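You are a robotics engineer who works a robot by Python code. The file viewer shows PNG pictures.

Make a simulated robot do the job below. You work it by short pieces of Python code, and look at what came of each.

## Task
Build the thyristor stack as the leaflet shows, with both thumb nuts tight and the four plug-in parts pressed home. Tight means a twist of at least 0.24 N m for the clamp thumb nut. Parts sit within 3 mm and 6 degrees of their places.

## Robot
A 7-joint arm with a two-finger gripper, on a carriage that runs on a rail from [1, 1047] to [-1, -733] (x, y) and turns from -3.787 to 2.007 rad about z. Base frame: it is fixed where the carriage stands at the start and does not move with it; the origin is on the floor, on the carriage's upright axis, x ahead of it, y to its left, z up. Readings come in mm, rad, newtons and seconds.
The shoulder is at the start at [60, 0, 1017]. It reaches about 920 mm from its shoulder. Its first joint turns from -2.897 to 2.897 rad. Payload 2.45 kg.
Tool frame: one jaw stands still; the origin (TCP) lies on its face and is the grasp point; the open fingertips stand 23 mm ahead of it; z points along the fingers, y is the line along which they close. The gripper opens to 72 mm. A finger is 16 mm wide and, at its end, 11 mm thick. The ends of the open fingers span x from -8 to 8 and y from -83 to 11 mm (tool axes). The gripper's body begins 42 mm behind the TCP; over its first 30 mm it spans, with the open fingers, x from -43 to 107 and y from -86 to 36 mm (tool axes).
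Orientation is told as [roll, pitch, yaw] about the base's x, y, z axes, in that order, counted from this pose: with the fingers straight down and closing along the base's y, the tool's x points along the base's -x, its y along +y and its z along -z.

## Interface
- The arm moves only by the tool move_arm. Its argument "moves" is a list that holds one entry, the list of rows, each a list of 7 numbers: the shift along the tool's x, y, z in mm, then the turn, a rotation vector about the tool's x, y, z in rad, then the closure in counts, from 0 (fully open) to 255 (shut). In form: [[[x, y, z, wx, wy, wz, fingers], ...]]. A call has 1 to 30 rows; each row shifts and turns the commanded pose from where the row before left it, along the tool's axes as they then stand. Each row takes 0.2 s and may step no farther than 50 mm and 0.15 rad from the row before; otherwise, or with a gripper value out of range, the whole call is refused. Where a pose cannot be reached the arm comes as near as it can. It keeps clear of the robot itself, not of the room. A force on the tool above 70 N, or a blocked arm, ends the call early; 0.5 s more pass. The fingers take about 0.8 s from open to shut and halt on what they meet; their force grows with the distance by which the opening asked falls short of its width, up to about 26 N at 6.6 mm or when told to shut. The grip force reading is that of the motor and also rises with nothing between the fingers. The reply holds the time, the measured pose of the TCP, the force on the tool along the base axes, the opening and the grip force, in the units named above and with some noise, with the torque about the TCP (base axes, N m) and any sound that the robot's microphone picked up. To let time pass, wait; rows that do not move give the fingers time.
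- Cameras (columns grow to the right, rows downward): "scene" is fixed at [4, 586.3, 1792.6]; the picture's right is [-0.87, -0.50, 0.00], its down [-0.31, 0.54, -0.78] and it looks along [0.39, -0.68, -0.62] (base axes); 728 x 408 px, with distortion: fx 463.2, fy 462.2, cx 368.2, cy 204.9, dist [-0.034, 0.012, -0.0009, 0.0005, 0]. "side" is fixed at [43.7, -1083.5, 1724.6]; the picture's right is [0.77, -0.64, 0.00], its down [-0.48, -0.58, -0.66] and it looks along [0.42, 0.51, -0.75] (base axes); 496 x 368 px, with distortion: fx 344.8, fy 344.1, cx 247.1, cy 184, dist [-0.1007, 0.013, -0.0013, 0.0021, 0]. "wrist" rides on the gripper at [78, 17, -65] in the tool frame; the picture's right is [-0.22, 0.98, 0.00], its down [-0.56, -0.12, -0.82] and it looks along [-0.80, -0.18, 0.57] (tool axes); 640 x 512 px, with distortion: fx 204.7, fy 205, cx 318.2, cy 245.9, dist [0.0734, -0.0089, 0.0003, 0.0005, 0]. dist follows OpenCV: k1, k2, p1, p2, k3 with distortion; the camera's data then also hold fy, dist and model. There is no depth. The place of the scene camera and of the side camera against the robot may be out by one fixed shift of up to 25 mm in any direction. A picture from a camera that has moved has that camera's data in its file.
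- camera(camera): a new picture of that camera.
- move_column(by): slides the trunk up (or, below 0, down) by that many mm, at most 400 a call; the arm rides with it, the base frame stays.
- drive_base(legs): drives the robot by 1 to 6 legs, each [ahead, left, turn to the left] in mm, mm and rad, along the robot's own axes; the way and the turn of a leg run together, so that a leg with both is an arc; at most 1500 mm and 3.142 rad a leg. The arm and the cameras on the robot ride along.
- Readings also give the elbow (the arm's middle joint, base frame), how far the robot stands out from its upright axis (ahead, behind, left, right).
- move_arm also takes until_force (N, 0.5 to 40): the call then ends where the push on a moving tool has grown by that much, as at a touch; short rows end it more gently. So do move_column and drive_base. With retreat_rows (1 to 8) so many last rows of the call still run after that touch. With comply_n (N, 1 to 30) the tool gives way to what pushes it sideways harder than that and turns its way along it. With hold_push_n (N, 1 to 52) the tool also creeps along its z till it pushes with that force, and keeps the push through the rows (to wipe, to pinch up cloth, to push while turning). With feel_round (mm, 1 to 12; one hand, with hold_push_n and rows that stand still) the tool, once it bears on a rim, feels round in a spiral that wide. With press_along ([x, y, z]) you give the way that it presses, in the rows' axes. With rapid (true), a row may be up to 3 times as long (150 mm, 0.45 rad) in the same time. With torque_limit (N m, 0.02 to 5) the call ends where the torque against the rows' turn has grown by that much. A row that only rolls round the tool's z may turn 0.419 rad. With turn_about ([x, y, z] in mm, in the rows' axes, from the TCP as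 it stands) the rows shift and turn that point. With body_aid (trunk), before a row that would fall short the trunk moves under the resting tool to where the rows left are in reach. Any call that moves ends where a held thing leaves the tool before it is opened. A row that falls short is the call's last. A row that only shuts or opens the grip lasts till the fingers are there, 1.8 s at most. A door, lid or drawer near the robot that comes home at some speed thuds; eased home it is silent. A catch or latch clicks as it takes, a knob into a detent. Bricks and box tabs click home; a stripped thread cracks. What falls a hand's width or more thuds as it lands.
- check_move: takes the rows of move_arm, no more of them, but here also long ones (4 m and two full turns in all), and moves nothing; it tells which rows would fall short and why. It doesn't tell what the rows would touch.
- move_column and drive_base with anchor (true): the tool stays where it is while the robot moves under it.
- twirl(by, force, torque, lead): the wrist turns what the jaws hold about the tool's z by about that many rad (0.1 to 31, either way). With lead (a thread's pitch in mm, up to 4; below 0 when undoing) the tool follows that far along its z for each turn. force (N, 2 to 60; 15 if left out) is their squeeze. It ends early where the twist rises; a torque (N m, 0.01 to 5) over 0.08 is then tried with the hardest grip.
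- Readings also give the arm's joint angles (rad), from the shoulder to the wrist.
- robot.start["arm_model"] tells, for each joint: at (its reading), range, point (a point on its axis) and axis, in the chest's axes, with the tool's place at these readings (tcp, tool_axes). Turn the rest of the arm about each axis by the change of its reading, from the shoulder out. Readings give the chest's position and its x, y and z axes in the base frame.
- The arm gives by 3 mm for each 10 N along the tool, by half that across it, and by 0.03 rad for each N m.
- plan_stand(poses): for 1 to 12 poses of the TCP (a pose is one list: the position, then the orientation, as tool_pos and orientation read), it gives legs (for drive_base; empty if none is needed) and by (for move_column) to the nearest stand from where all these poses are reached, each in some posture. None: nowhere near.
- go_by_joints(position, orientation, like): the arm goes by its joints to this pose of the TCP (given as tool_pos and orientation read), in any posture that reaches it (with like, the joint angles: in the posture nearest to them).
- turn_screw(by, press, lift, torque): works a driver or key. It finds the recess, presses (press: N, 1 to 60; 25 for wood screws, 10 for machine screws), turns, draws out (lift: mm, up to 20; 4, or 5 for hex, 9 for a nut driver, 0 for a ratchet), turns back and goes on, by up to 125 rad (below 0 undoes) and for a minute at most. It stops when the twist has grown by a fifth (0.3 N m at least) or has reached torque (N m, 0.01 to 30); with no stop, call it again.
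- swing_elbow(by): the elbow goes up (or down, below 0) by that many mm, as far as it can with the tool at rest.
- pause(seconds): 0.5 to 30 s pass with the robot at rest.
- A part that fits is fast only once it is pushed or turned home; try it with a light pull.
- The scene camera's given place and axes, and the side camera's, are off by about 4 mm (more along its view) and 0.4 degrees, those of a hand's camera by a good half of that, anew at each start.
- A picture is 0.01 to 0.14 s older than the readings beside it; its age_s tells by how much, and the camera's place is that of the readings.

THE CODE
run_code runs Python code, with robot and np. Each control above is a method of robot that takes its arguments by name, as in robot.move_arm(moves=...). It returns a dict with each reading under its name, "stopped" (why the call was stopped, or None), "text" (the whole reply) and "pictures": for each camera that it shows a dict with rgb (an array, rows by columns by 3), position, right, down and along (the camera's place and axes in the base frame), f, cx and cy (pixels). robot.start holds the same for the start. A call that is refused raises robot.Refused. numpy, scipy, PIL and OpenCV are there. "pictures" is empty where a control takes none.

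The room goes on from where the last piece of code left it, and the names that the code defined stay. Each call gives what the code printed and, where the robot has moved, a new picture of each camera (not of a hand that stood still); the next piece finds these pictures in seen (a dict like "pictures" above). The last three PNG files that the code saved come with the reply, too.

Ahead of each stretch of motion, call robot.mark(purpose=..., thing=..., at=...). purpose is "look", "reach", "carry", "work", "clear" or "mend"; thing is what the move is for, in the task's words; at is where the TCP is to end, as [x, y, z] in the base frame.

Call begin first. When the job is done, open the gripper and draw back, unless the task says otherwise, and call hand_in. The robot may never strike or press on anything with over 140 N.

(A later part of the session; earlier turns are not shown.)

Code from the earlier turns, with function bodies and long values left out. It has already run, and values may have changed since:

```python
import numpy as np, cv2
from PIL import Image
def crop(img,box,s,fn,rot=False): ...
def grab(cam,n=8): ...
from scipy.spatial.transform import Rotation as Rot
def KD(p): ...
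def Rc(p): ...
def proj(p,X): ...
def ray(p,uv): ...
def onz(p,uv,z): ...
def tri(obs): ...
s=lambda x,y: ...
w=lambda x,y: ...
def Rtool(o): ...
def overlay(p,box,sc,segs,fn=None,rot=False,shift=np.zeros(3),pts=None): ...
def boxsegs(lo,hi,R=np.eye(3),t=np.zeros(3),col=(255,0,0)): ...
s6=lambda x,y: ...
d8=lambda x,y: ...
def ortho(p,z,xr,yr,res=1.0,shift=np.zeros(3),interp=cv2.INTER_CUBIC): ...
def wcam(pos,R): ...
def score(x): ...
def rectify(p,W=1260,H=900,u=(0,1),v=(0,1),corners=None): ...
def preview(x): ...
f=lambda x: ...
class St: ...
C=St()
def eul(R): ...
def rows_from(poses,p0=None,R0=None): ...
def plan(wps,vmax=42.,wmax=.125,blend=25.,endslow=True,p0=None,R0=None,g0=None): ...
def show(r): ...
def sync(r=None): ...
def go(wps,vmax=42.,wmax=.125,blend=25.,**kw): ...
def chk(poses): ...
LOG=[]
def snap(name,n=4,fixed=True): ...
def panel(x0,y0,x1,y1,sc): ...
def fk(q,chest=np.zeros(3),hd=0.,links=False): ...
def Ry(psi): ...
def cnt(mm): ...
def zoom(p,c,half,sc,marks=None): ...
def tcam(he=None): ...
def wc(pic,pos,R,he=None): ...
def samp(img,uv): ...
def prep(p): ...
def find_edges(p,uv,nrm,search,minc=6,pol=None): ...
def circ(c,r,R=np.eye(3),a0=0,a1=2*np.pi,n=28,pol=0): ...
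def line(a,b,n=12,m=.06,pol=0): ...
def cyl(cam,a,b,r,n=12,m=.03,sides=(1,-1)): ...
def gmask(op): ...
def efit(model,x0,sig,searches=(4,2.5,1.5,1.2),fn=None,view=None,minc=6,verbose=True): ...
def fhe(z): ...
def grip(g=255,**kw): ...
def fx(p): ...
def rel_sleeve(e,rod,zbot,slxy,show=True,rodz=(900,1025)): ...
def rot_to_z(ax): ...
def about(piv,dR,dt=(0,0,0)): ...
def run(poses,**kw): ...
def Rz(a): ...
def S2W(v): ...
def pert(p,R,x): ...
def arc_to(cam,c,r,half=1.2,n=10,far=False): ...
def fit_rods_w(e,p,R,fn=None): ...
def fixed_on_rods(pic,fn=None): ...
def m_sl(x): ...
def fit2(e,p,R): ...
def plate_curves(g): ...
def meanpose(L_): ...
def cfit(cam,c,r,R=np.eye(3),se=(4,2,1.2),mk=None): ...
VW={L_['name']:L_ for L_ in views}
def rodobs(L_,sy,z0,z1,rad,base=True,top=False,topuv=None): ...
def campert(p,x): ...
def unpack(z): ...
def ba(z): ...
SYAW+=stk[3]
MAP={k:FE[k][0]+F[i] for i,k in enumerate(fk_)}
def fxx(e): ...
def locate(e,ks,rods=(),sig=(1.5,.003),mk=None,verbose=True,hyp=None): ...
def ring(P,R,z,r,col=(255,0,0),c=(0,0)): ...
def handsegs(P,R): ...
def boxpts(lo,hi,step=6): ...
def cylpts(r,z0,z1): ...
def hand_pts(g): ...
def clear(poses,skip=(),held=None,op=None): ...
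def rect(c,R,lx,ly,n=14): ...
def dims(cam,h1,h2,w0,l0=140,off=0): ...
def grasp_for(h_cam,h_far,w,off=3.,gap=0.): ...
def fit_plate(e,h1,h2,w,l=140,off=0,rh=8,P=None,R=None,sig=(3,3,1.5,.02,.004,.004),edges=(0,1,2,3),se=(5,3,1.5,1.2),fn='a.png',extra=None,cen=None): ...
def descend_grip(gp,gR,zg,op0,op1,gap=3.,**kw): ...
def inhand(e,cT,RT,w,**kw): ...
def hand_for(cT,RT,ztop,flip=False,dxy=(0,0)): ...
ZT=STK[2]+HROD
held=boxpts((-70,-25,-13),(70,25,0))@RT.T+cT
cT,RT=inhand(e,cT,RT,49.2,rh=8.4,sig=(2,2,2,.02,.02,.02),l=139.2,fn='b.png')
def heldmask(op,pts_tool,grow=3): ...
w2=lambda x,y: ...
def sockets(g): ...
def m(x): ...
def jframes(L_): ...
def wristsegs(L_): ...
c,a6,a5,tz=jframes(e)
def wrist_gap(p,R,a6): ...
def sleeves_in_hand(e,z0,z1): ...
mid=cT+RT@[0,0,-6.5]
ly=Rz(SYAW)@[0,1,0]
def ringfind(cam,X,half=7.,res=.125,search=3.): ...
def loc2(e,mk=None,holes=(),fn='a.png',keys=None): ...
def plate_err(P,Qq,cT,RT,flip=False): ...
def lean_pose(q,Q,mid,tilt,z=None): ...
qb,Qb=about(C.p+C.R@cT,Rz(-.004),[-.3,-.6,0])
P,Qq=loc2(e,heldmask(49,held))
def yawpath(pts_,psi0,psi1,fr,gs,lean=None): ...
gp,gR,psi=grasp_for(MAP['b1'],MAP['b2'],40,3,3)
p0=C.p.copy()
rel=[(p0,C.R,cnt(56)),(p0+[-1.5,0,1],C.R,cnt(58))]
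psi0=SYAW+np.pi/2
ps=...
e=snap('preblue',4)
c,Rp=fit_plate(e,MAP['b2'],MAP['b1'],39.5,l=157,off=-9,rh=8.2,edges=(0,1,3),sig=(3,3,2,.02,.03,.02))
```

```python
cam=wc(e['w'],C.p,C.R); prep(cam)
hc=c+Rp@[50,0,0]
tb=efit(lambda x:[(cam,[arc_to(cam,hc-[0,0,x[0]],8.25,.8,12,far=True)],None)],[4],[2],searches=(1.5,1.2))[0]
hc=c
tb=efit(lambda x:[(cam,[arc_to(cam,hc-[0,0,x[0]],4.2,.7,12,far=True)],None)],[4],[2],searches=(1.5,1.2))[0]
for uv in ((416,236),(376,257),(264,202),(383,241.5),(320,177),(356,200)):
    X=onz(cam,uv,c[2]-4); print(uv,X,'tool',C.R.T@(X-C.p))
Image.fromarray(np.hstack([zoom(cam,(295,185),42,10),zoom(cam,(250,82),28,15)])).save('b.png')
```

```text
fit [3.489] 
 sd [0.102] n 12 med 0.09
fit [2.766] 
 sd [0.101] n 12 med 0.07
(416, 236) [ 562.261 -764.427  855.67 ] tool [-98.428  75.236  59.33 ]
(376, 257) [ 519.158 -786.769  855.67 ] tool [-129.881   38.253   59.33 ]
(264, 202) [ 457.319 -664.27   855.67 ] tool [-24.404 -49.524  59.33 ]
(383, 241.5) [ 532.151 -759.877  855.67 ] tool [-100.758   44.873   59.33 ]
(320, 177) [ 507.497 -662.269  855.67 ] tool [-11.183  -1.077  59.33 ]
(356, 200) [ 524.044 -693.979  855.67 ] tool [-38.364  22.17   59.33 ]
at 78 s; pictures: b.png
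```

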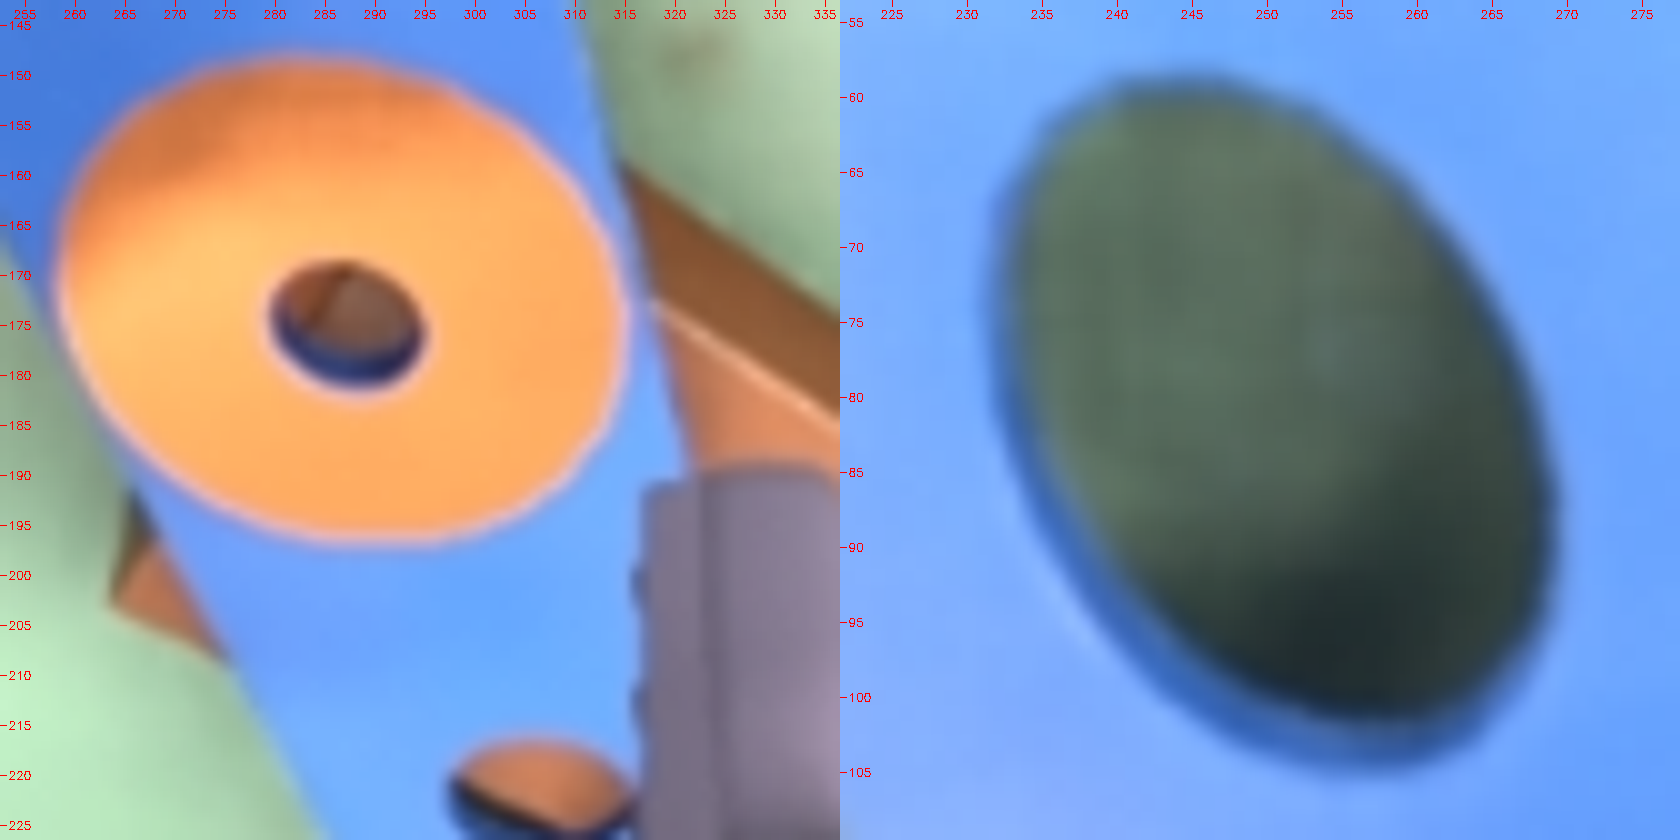

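```python
gp,gR,psi=grasp_for(c+Rp@[50,0,0],c-Rp@[50,0,0],39.6,4.2,0); zg=c[2]-3.5-2+23; print(gp,zg)
r=descend_grip(gp,gR,zg,52,46,gap=2.5,until_force=4)
if not r['stopped']:
    r=grip(255); e=snap('gripblue',4,fixed=False)
    cT,RT=inhand(e,C.R.T@(c-C.p),C.R.T@Rp,39.4,l=157,off=-9,rh=8.25,edges=(0,1,3),sig=(2,2,2,.02,.03,.02))
```

```text
[ 509.9   -649.505  859.67 ] 877.1704535005324
t 80.0 pos [509.7, -649.9, 876.5] ori [0.0, -0.002, -1.805] F [0.5, 0.4, -0.2]  T [-0.01, 0.04, -0.01] open 45.4 gf 0.1 stop: None
   err [-0.297 -0.371 -0.67 ] [-0.0019  0.0005 -0.0001] q [-0.365, 0.649, -0.365, 2.03, 0.271, 0.625, 1.346]
t 80.6 pos [510.0, -648.7, 876.8] ori [0.001, 0.0, -1.805] F [0.0, -1.2, 0.8] [-0.05, 0.25, 0.28] T [0.01, 0.04, 0.0] open 39.8 gf 25.7 stop: None
   err [ 0.003  0.829 -0.37 ] [-0.0002 -0.001  -0.0001] q [-0.365, 0.648, -0.363, 2.032, 0.272, 0.623, 1.344]
cam in tool [ 77.504  17.248 -65.083] [ 0.0001  0.002  -0.0042]
fit [-0.502 -0.54  -0.258 -0.005  0.007  0.007 -0.131] 
 sd [0.041 0.059 0.095 0.001 0.004 0.001 0.034] n 89 med 0.15
centre [ 490.075 -649.607  859.405] yaw 1.3316 normal [ 0.005 -0.008  1.   ] in tool [ -4.698 -19.36   17.765]
at 81 s; pictures: scene, wrist, side, a.png
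```

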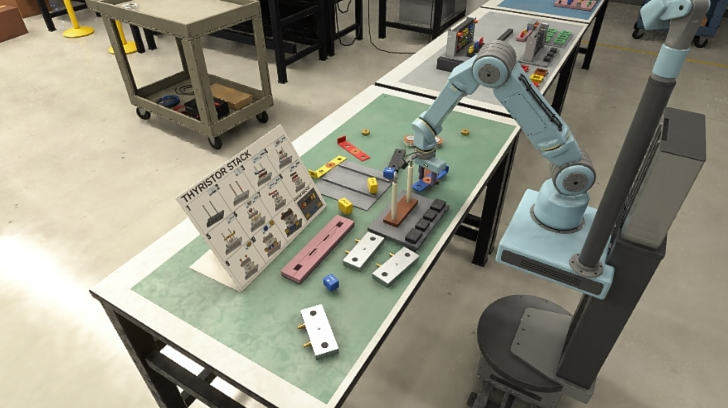

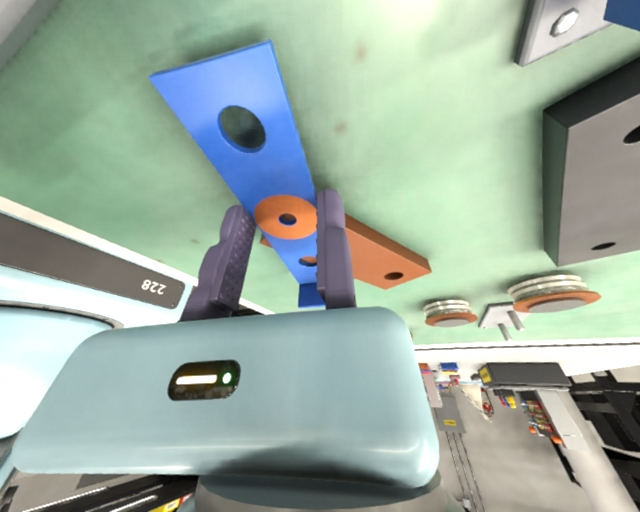

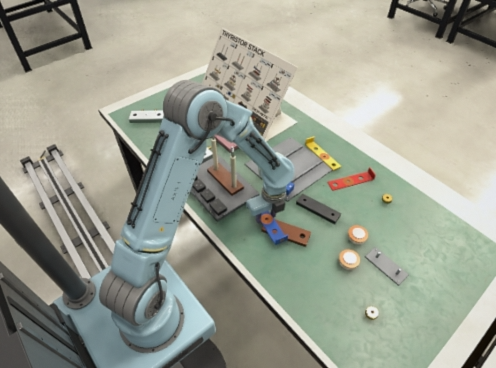

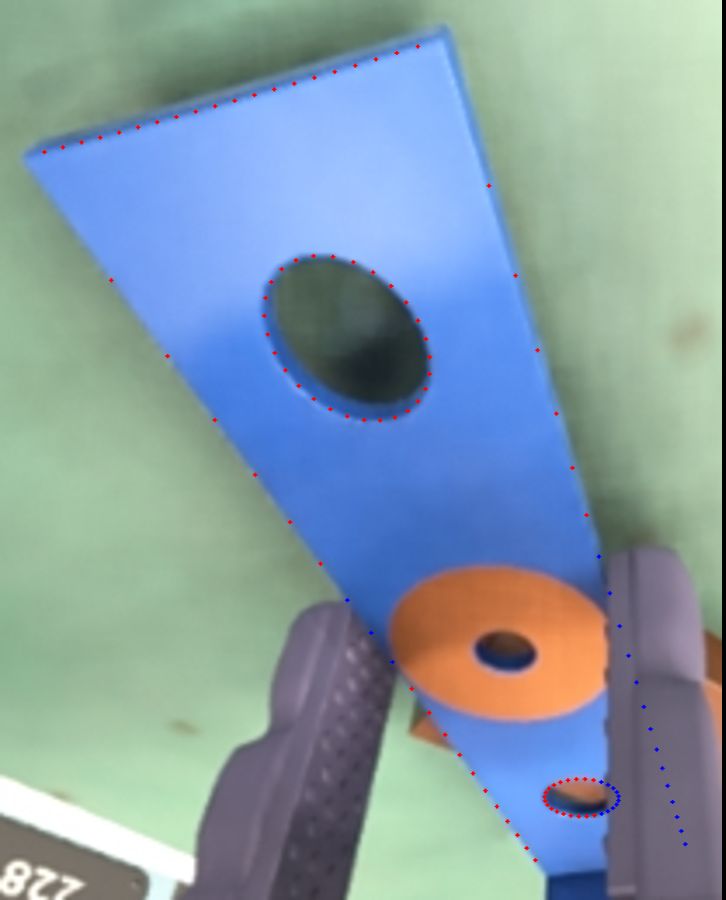

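```python
B90=np.array([-1.,2.,.3])
RT=np.array(RT); RTn=Rz(np.arctan2(RT[1,0],RT[0,0]))@np.diag([1.,-1,-1])
hp,hR=hand_for(cT,RTn,ZT+3.5+10); hp=hp-B90; print(hp,eul(hR))
def barpts(): return np.vstack([boxpts((-90,-20,-3.5),(70,20,0)),boxpts((-90,-20,0),(-86,20,24))])
held=barpts()@RT.T+cT
robot.mark(purpose='carry',thing='blue busbar',at=[float(hp[0]),float(hp[1]),898])
p0=C.p.copy()
ps=plan([(p0+[0,0,40],None),((490,-650,1005),Ry(-.95)),((470,-615,1085),Ry(0.05)),((462,-520,1098),Ry(1.05)),(hp+[0,-6,14],Ry(1.5)),(hp,hR)],blend=20,wmax=.138)
clear(ps,held=held,op=40); chk(ps)
run(ps); e=snap('overblue',4)
cT,RT=inhand(e,cT,RT,39.4,l=157,off=-9,rh=8.25,edges=(0,1,3),sig=(2,2,2,.02,.03,.02))
P,Qq=loc2(e,heldmask(40,held),holes=('c1R','c1L')); d,y=plate_err(P,Qq,cT,RT)
```

```text
[ 467.827 -448.9   1076.667] [0.    0.    1.559]
clear: [(('held', 'rod'), 9.3), (('fixed', 'table'), 21.1), (('moving', 'table'), 21.1), (('held', 'table'), 22.1), (('moving', 'rod'), 28.1)]
27 every row is in reach
t 86.4 pos [467.2, -448.6, 1077.4] ori [-0.006, 0.002, 1.555] F [0.7, -0.6, -2.9]  T [-0.09, 0.05, 0.02] open 39.8 gf 25.5 stop: None
   err [-0.627  0.3    0.733] [-0.0021 -0.006  -0.0035] q [-0.319, 0.361, 0.283, 1.737, -0.463, 1.243, -1.248]
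cam in tool [ 76.611  16.699 -65.848] [-0.0001  0.0014 -0.002 ]
fit [-1.347  1.258 -2.949  0.006 -0.025  0.039  0.522] 
 sd [0.051 0.064 0.117 0.001 0.005 0.002 0.048] n 85 med 0.13
centre [ 488.524 -443.136 1055.944] yaw -1.5825 normal [ 0.025 -0.033  0.999] in tool [ -6.017 -20.625  20.723]
n 8 res px [0.17 0.09 0.13 0.12 0.13 0.07 0.1  0.04] sd [0.389 0.259 0.484]
located [ 466.522 -447.017 1077.642] minus cmd [-1.305  1.884  0.975] [-0.001 -0.005 -0.002]
plate vs stack [  1.097   1.123 196.866] yaw err 0.0038 normal [ 0.019 -0.032  0.999]
at 86 s; pictures: scene, wrist, side, a.png
```

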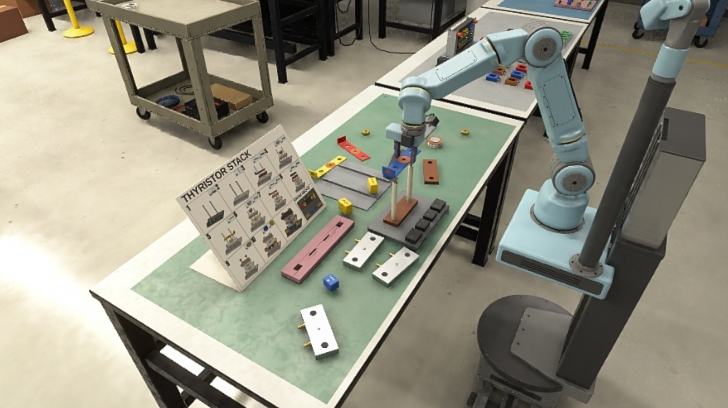

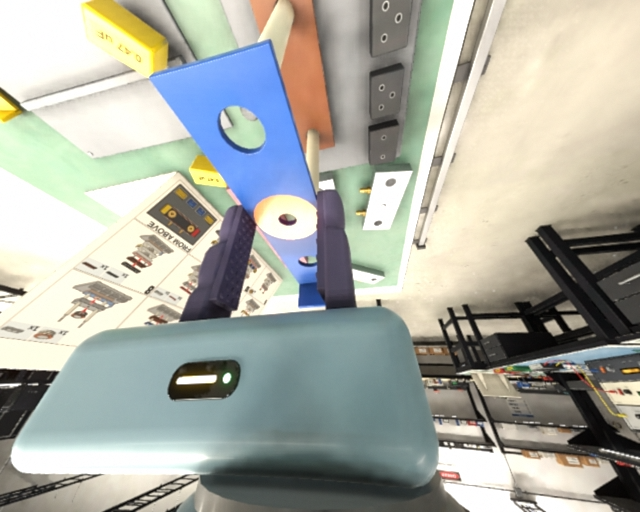

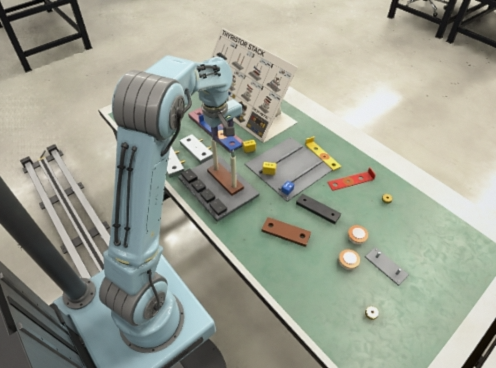

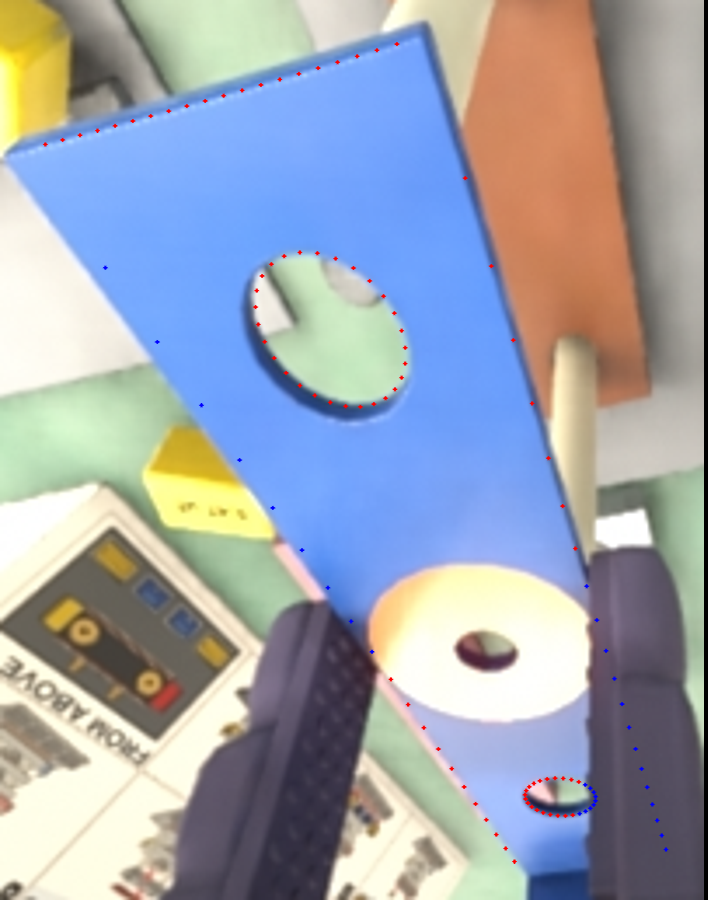

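```python
def inhand2(e,cT,RT,w,t,x0=-70,x1=70,rh=8.3,cen=None,sig=(2,1,2,.02,.02,.03),se=(2.5,1.5,1.2),fn='a.png',pin=None,P=None,R=None):
    """silhouette fit of a plate (top centre cT, axes RT with z up) in the tool frame"""
    prep(e['w']); t0=tcam(); cam=dict(e['w'],position=t0['position'],right=t0['right'],down=t0['down'],along=t0['along']); mk=gmask(e['r']['opening'])
    def pose(x): return cT+RT@x[:3], RT@Rot.from_rotvec([x[4],x[5],x[3]]).as_matrix()
    def m(x):
        c,Rp=pose(x); v=Rp.T@(cam['position']-c); W_=lambda a,b,z:c+Rp@[a,b,z]; cs=[]
        for s_ in (-50,50):
            a=np.arctan2(v[1],v[0]-s_); rr=rh+x[6]
            cs.append(circ(W_(s_,0,0),rr,Rp,a-1.3,a+1.3,12))
            k=t*np.hypot(v[0]-s_,v[1])/v[2]/(2*rr)
            if k<.6: cs.append(circ(W_(s_,0,-t),rr,Rp,a+np.pi-(np.arccos(k)-.3),a+np.pi+np.arccos(k)-.3,12))
            else: cs.append(circ(W_(s_,0,0),rr,Rp,a+np.pi-1.3,a+np.pi+1.3,12))
        for sg in (1,-1):
            z=-t if v[1]*sg>w/2 else 0; y_=sg*(w/2-x[6]); cs.append(line(W_(max(x0,-70),y_,z),W_(min(x1,70),y_,z),22))
        for xe in (x0,x1):
            if abs(xe)<75: z=-t if (v[0]-xe)*np.sign(xe)>0 else 0; xx=xe-np.sign(xe)*x[6]; cs.append(line(W_(xx,-w/2,z),W_(xx,w/2,z),14))
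        if cen: cs.append(circ(c,cen+x[7],Rp,n=30))
        return [(cam,cs,mk)]
    x=efit(m,np.zeros(8),list(sig)+[.3,.4],searches=se,fn=fn); c,Rp=pose(x); print('in tool',c,'x axis',Rp[:,0],'normal',Rp[:,2]); return c,Rp
cT0=np.array([-4.7,-19.9,17.8]); RT0=np.diag([1.,-1,-1])
print(inhand2(LOG[-2],cT0,RT0,39.8,3.8,x0=-90,cen=18.2,fn='b.png'))
cT,RT=inhand2(e,cT0,RT0,39.8,3.8,x0=-90,cen=18.2)
d,y=plate_err(P,Qq,cT,RT)
```

```text
fit [-0.401 -0.289 -0.233 -0.003 -0.    -0.001  0.174  0.623] 
 sd [0.04  0.05  0.08  0.001 0.003 0.001 0.02  0.053] n 102 med 0.11
in tool [ -5.101 -19.611  18.033] x axis [ 1.     0.003 -0.001] normal [-0.001 -0.    -1.   ]
(array([ -5.101, -19.611,  18.033]), array([[ 1.   ,  0.003, -0.001],
       [ 0.003, -1.   , -0.   ],
       [-0.001,  0.   , -1.   ]]))
fit [-0.331 -0.327 -0.011 -0.002 -0.004 -0.003  0.231  0.924] 
 sd [0.04  0.051 0.078 0.001 0.003 0.001 0.02  0.053] n 102 med 0.11
in tool [ -5.031 -19.573  17.811] x axis [ 1.     0.002 -0.003] normal [-0.003 -0.004 -1.   ]
plate vs stack [  0.016   0.155 199.774] yaw err 0.0007 normal [-0.001  0.004  1.   ]
at 86 s; pictures: b.png, a.png
```

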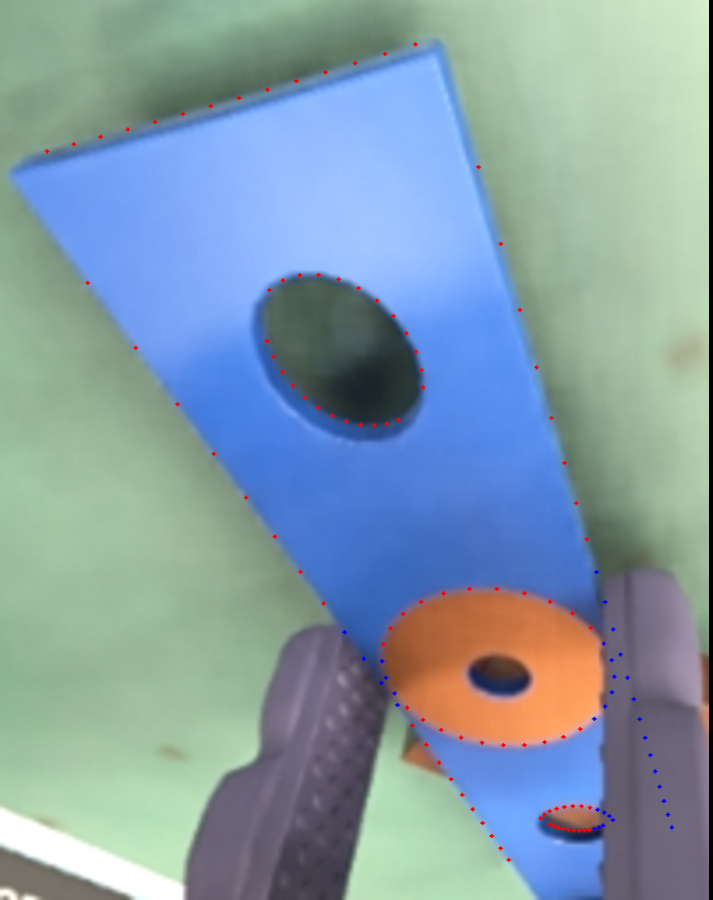

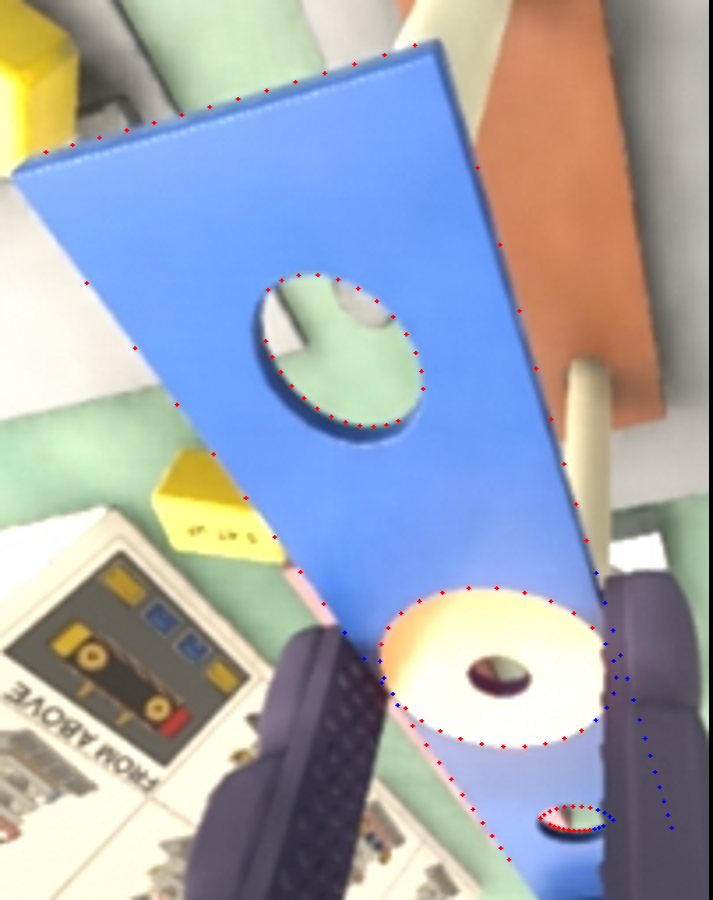

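```python
def lower(d,y,cT,RT,t,zseat,lean,zlean=(1015,960),uf=5,op=50,extra=4.5):
    """feed the held plate down the rods; zseat = expected TCP height at the touch"""
    qb,Qb=about(C.p+C.R@cT,Rz(-y),[-d[0],-d[1],0]); mid=cT+RT@[0,0,-t/2]; z0=C.p[2]
    zs=[z0-4,z0-10]+list(np.linspace(z0-22,zseat+10,max(2,int((z0-32-zseat)/22)+1)))+[zseat+5,zseat+2.5,zseat,zseat-2,zseat-extra]
    ps=[]
    for z in zs:
        tl_=lean*np.clip((zlean[0]-z)/(zlean[0]-zlean[1]),0,1); q,Q=lean_pose(np.r_[qb[:2],z],Qb,mid,tl_); q[2]=z; ps.append((q,Q,255))
    clear(ps,op=op); return run(ps,until_force=uf)
r=lower(d,y,cT,RT,3.8,896.5,.10,op=40); e=snap('seatblue',2)
P,Qq=loc2(e,heldmask(40,held)); plate_err(P,Qq,cT,RT)
```

```text
clear: [(('link6', 'rod'), 3.5), (('flange', 'rod'), 9.4), (('box', 'rod'), 9.5), (('body', 'rod'), 13.2), (('strut', 'rod'), 20.6)]
t 94.9 pos [465.8, -450.6, 895.6] ori [-0.099, -0.001, 1.56] F [0.2, 0.1, -2.4]  T [-0.05, 0.03, -0.01] open 39.8 gf 25.9 stop: stopped in row 14: the force on the tool changed by as much as was asked; the commanded pose now lies on the row's line, as far along as the tool got
   >> ['']
   cmd now [ 465.938 -449.011  895.6  ]
cam in tool [ 76.795  17.123 -66.093] [-0.0012  0.0012 -0.0015]
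n 6 res px [0.18 0.07 0.09 0.04 0.02 0.03] sd [0.095 0.099 0.207]
located [ 464.983 -447.975  896.795] minus cmd [-0.956  1.035  1.195] [0.002 0.002 0.004]
plate vs stack [ 0.01  -0.663 20.845] yaw err 0.0062 normal [-0.094  0.002  0.996]
at 95 s; pictures: scene, wrist, side
```

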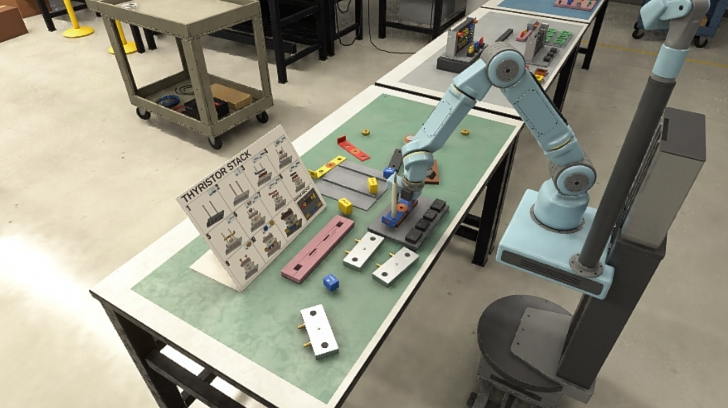

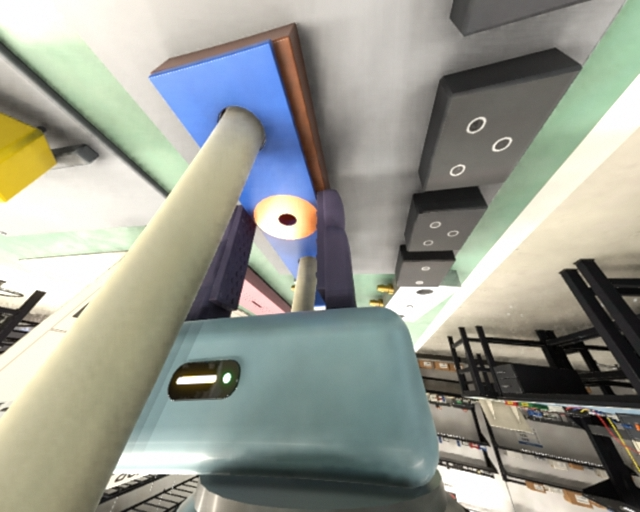

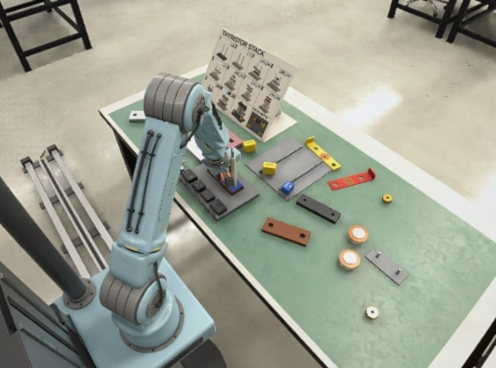

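```python
C.p[2]=895.6; p0=C.p.copy()
gp,gR,psi=grasp_for(MAP['c1R'],MAP['c1L'],56,3,4); gp=gp-B90; print(gp,psi)
robot.mark(purpose='clear',thing='blue busbar',at=[385,-448,965])
run([(p0+[0,0,.3],C.R,cnt(46)),(p0+[-1.5,0,1.2],C.R,cnt(48))])
robot.mark(purpose='reach',thing='first cooler block',at=[float(gp[0]),float(gp[1]),867])
ps=plan([(p0+[-6,0,30],C.R,cnt(48)),((376,-448,960),Ry(psi0),cnt(56)),((366,-330,962),Ry(1.45),cnt(70)),((gp[0],gp[1],945),gR,0),((gp[0],gp[1],920),gR,0)],blend=18)
clear(ps); chk(ps)
run(ps); e=snap('precool1',4)
c,Rp=fit_plate(e,MAP['c1L']-B90,MAP['c1R']-B90,56,rh=8.2)
```

```text
[ 363.57  -233.358  860.733] 1.374373630272959
t 96.4 pos [464.6, -448.6, 897.1] ori [-0.097, -0.003, 1.56] F [0.9, -0.1, 0.1]  T [0.0, -0.02, -0.06] open 47.4 gf 0.1 stop: None
   err [0.162 0.411 0.3  ] [0.0035 0.003  0.0021] q [-0.422, 0.593, 0.175, 2.004, -0.468, 0.567, -0.852]
clear: [(('link6', 'rod'), 4.8), (('flange', 'rod'), 11.4), (('box', 'rod'), 11.6), (('body', 'rod'), 13.0), (('strut', 'rod'), 23.9)]
10 every row is in reach
t 98.9 pos [363.8, -233.5, 921.3] ori [0.003, -0.002, 1.373] F [0.2, -0.1, -0.6]  T [0.01, -0.02, 0.02] open 71.9 gf 0.0 stop: None
   err [ 0.23  -0.142  1.3  ] [ 0.0025  0.0026 -0.0014] q [-0.822, 0.719, 0.236, 1.634, -0.459, 0.948, -0.471]
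cam in tool [ 78.853  17.715 -64.805] [-0.0013  0.0021 -0.002 ]
fit [-0.643  0.715 -1.222 -0.     0.005  0.002 -0.266] 
 sd [0.035 0.057 0.115 0.001 0.003 0.001 0.039] n 123 med 0.11
centre [ 396.366 -236.17   859.511] yaw -1.7677 normal [-0.005 -0.001  1.   ] in tool [ -3.643 -32.715  60.489]
at 99 s; pictures: scene, wrist, side, a.png
```

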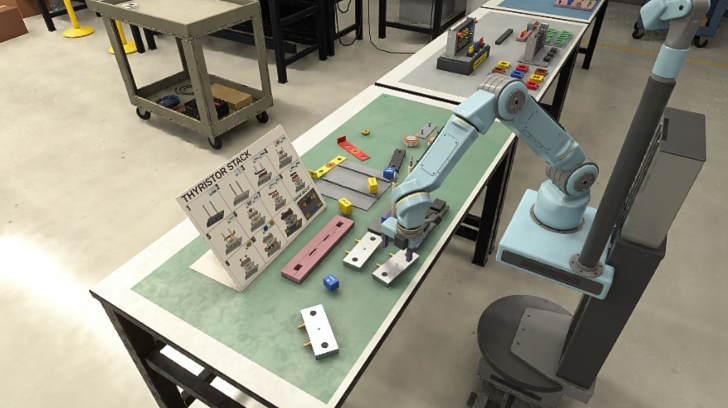

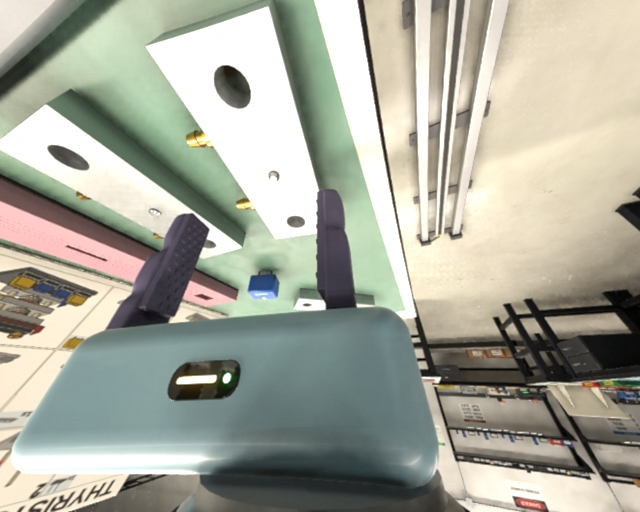

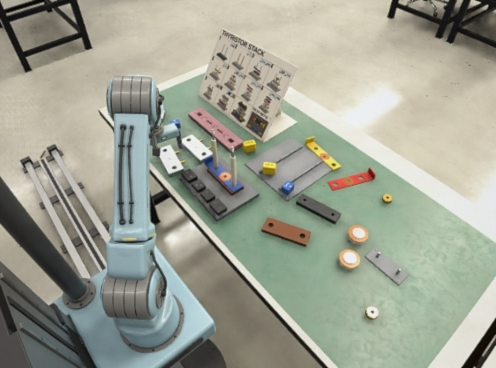

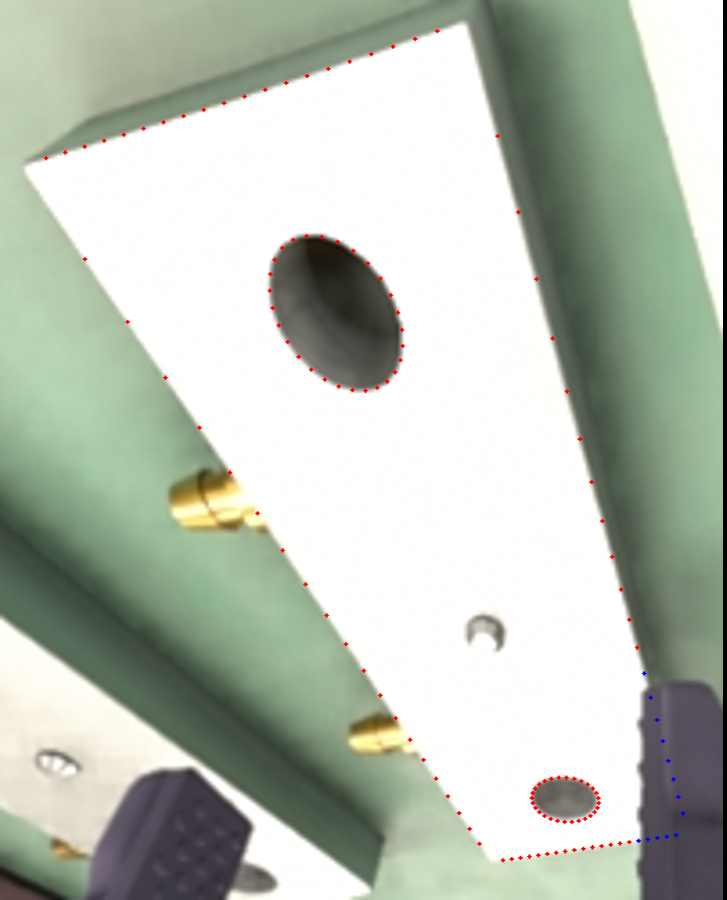

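```python
gp,gR,psi=grasp_for(c+Rp@[50,0,0],c-Rp@[50,0,0],55.8,2.5,0); zg=c[2]-21+3.5+23; print(gp,zg)
robot.mark(purpose='reach',thing='first cooler block',at=[float(gp[0]),float(gp[1]),float(zg)])
r=descend_grip(gp,gR,zg,69,62,gap=3.5)
r=grip(255); e=snap('gripcool1',4,fixed=False)
cT,RT=inhand(e,C.R.T@(c-C.p),C.R.T@Rp,55.7,l=139.8,rh=8.3,sig=(2,2,2,.02,.02,.02))
```

```text
[ 368.516 -233.163  859.511] 865.0106151000666
t 100.1 pos [367.6, -232.7, 866.5] ori [0.005, -0.001, 1.373] F [-0.9, 0.3, -0.4]  T [0.0, -0.02, 0.01] open 62.0 gf 0.0 stop: None
   err [-0.818  0.444  1.489] [ 0.002   0.0047 -0.0009] q [-0.827, 0.813, 0.22, 1.644, -0.454, 0.827, -0.422]
t 101.1 pos [367.7, -233.0, 865.2] ori [0.003, -0.004, 1.375] F [-0.7, -1.7, 0.0] [-0.33, 0.32, 0.21] T [0.14, -0.09, -0.01] open 55.5 gf 25.8 stop: None
   err [-0.718  0.144  0.189] [0.0045 0.0022 0.0011] q [-0.826, 0.812, 0.22, 1.648, -0.452, 0.822, -0.421]
cam in tool [ 77.51   17.599 -65.458] [-0.001   0.0047 -0.0006]
fit [ 0.003 -0.329  0.663 -0.001  0.01  -0.002 -0.251] 
 sd [0.029 0.051 0.064 0.001 0.002 0.001 0.032] n 113 med 0.11
centre [ 396.042 -236.11   860.174] yaw -1.7689 normal [-0.01   0.002  1.   ] in tool [ -2.496 -27.671   4.837]
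at 101 s; pictures: scene, wrist, side, a.png
```

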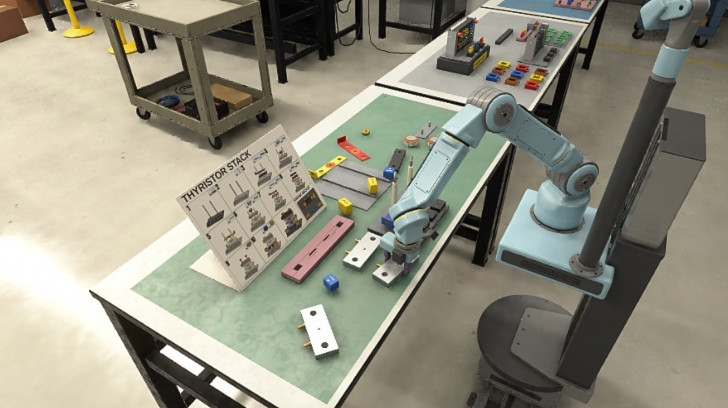

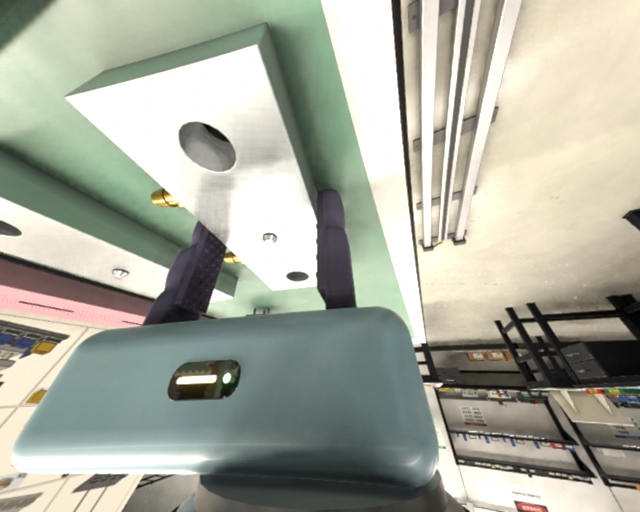

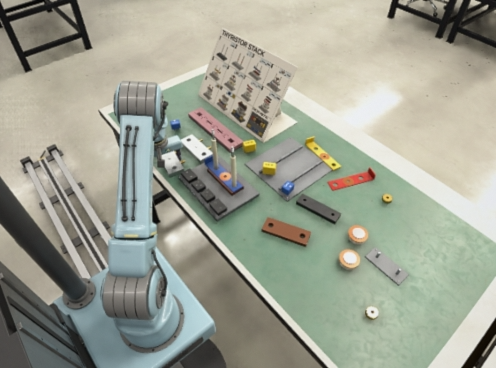

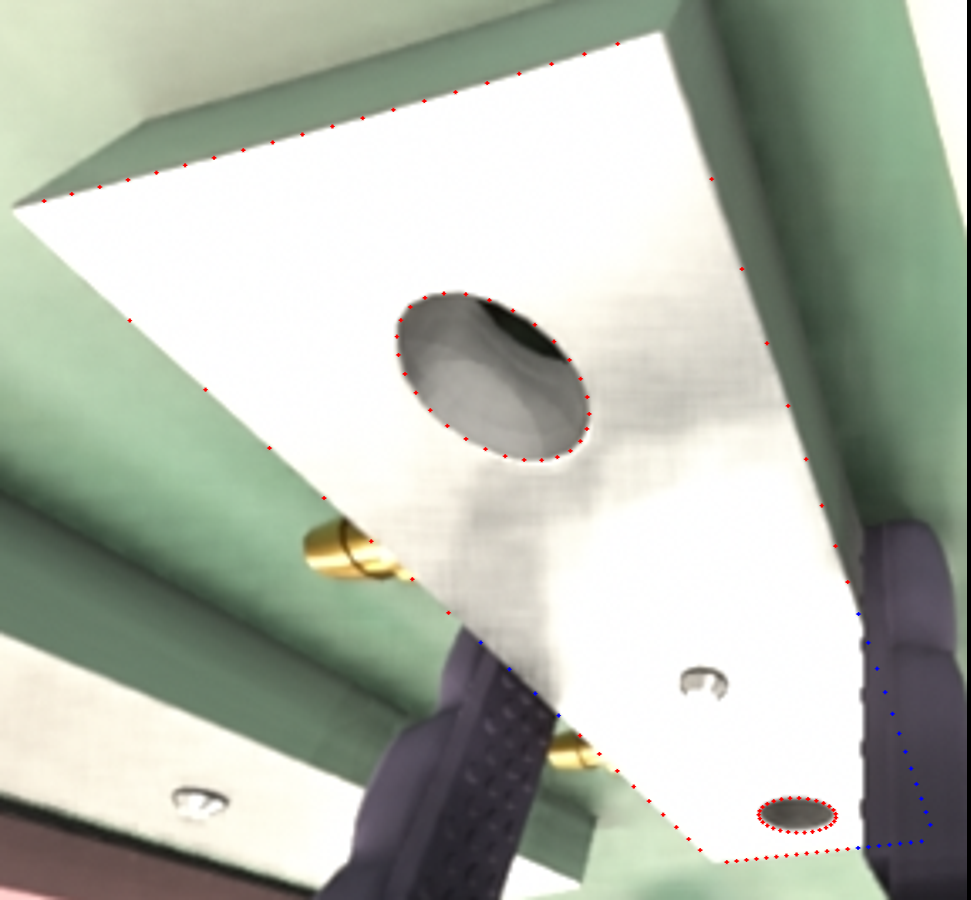

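```python
def coolpts(): return np.vstack([boxpts((-70,-28,-21),(70,28,0)),boxpts((-33,28,-16),(-23,48,-5)),boxpts((23,28,-16),(33,48,-5))])
RTn=Rz(np.arctan2(RT[1,0],RT[0,0]))@np.diag([1.,-1,-1])
hp,hR=hand_for(cT,RTn,ZT+21+9); hp=hp-B90; print(hp,eul(hR)); held=coolpts()@RT.T+cT
print(wrist_gap(np.r_[hp[:2],904]+B90,hR,a6),wrist_gap(np.r_[hp[:2],904]+B90,hR,jframes(LOG[-4])[1]))
robot.mark(purpose='carry',thing='first cooler block',at=[float(hp[0]),float(hp[1]),904])
p0=C.p.copy()
ps=plan([(p0+[0,0,60],None),((395,-290,1075),Ry(1.5)),(hp+[-8,22,14],hR),(hp,hR)],blend=22)
clear(ps,held=held,op=56); chk(ps)
run(ps); e=snap('overcool1',4)
cT,RT=inhand(e,cT,RT,55.5,l=139.6,rh=8.35,sig=(1,1,1,.02,.02,.02),se=(2,1.5,1.2))
P,Qq=loc2(e,heldmask(56,held)); d,y=plate_err(P,Qq,cT,RT)
```

```text
[ 459.536 -446.49  1080.239] [0.    0.    1.555]
[12.4, 7.8] [23.4, 8.3]
clear: [(('held', 'table'), 5.8), (('held', 'rod'), 8.6), (('fixed', 'table'), 9.0), (('moving', 'table'), 9.0), (('moving', 'rod'), 19.5)]
11 every row is in reach
t 103.9 pos [460.3, -447.4, 1081.7] ori [-0.002, 0.001, 1.553] F [-0.3, 0.0, -3.1]  T [0.04, 0.07, -0.01] open 55.5 gf 25.5 stop: None
   err [ 0.764 -0.91   1.461] [-0.001  -0.002  -0.0017] q [-0.337, 0.344, 0.269, 1.747, -0.452, 1.25, -1.251]
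cam in tool [ 77.891  17.487 -65.357] [ 0.0012  0.0014 -0.0043]
fit [ 0.051  0.032 -0.1   -0.     0.01  -0.001 -0.163] 
 sd [0.028 0.051 0.063 0.001 0.002 0.001 0.031] n 112 med 0.12
centre [ 487.274 -444.492 1075.302] yaw -1.5883 normal [-0.01   0.002  1.   ] in tool [ -2.445 -27.702   4.937]
n 6 res px [0.08 0.17 0.12 0.13 0.13 0.07] sd [0.396 0.388 0.488]
located [ 459.256 -445.679 1081.78 ] minus cmd [-0.281  0.812  1.541] [-0.    -0.002  0.001]
plate vs stack [  0.758  -1.209 216.742] yaw err 0.0011 normal [-0.012  0.002  1.   ]
at 104 s; pictures: scene, wrist, side, a.png
```

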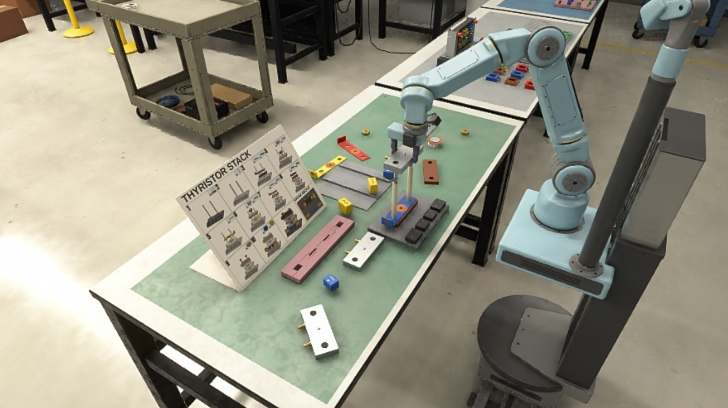

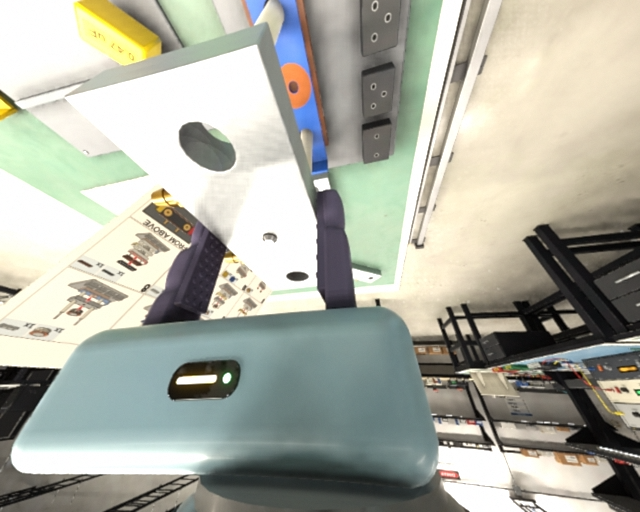

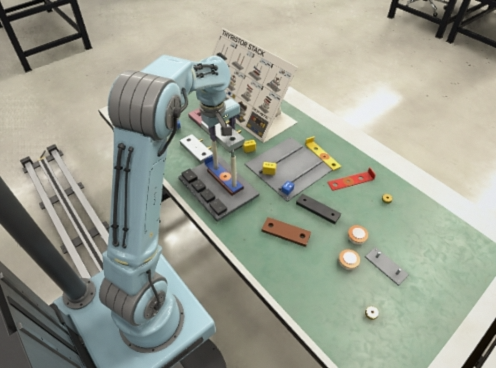

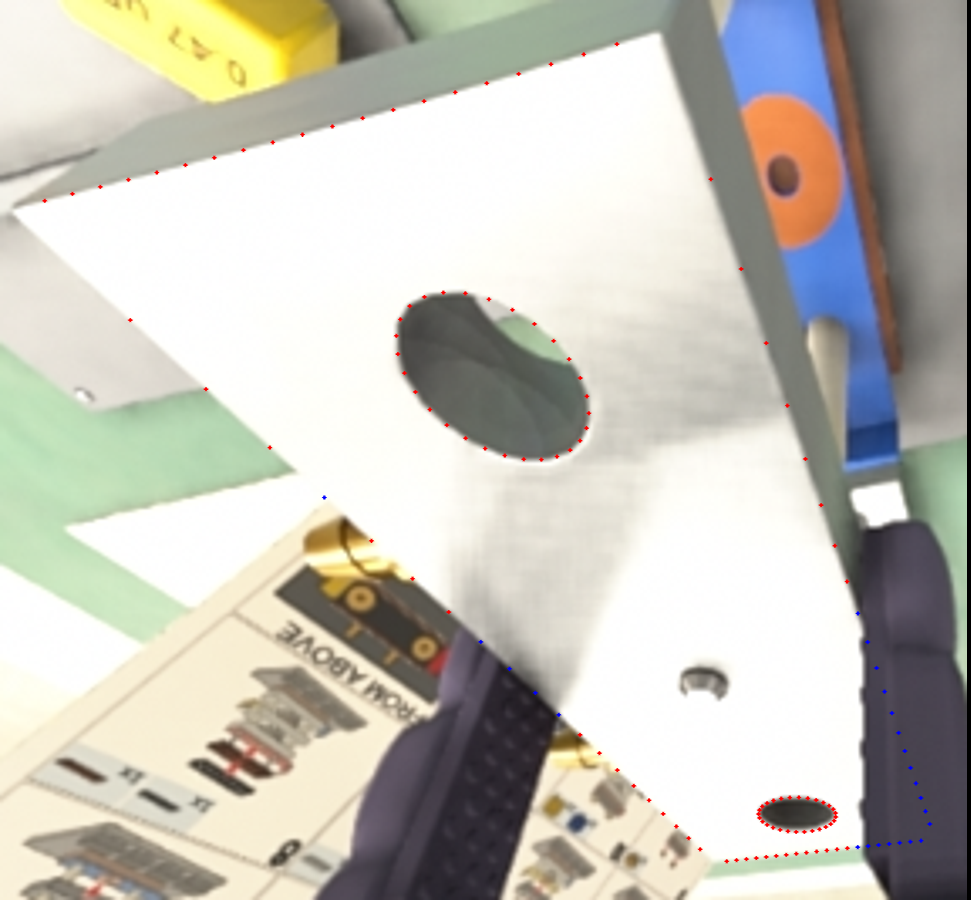

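```python
r=lower(d*.8,y,cT,RT,21,903.5,.012,op=56,uf=6); e=snap('seatcool1',3)
P,Qq=loc2(e,heldmask(56,held)); plate_err(P,Qq,cT,RT)
```

```text
clear: [(('link6', 'rod'), 4.7), (('box', 'rod'), 8.9), (('flange', 'rod'), 12.5), (('body', 'rod'), 16.6), (('strut', 'rod'), 22.5)]
t 112.3 pos [459.9, -445.6, 902.8] ori [-0.016, 0.001, 1.555] F [-0.3, 1.0, -2.6]  T [0.01, 0.04, 0.03] open 55.5 gf 25.0 stop: stopped in row 14: the force on the tool changed by as much as was asked; the commanded pose now lies on the row's line, as far along as the tool got
   >> ['']
   cmd now [ 458.745 -445.491  902.8  ]
cam in tool [ 77.399  19.422 -66.342] [-0.0002  0.0012 -0.0036]
n 6 res px [0.2  0.08 0.12 0.06 0.11 0.25] sd [0.102 0.097 0.227]
located [ 457.35  -444.051  902.853] minus cmd [-1.395  1.44   0.053] [ 0.    -0.004  0.003]
plate vs stack [-1.084  0.445 38.207] yaw err 0.0019 normal [-0.026  0.002  1.   ]
at 112 s; pictures: scene, wrist, side
```

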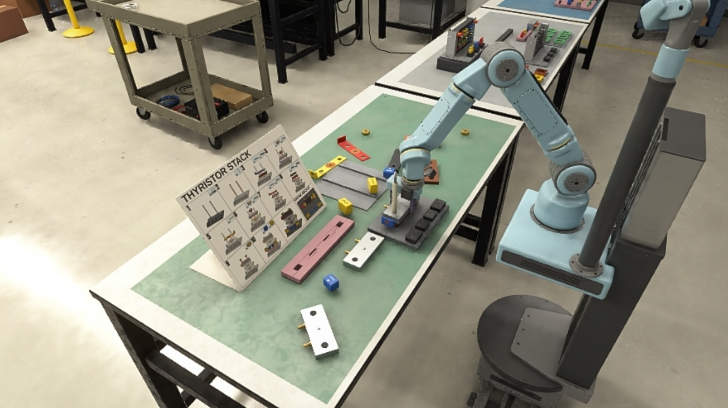

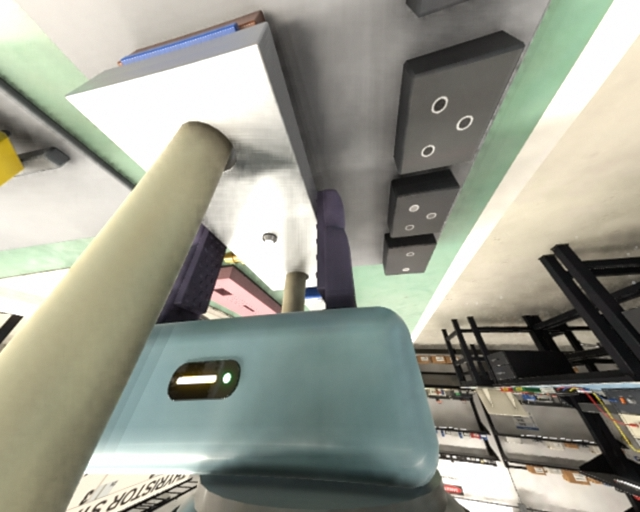

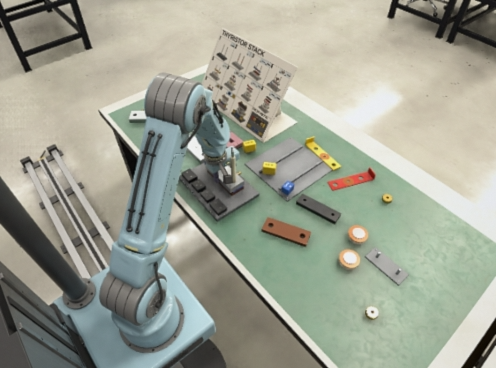

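```python
Lb=[L_ for L_ in LOG if L_['name']=='gripblue'][0]
cb=wc(Lb['w'],*meanpose(Lb)); c2_=VW['presl2']['cam']; c1_=VW['sl1seated']['cam']
def thsegs(c):
    return ring(c,np.eye(3),0,18,(255,0,0))+ring(c,np.eye(3),-3,29,(0,0,255))+ring(c,np.eye(3),-21,24,(0,200,0))
ims=[]
for cam,k in ((c2_,'t1'),(cb,'t2'),(c1_,'t2')):
    u=proj(cam,MAP[k]-[0,0,10])[0]; b=(int(u[0])-58,int(u[1])-58,int(u[0])+58,int(u[1])+58); ims.append(np.vstack([overlay(cam,b,5,thsegs(MAP[k])),overlay(cam,b,5,[])]))
Image.fromarray(np.hstack(ims)).save('a.png')
```

```text
at 112 s; pictures: a.png
```

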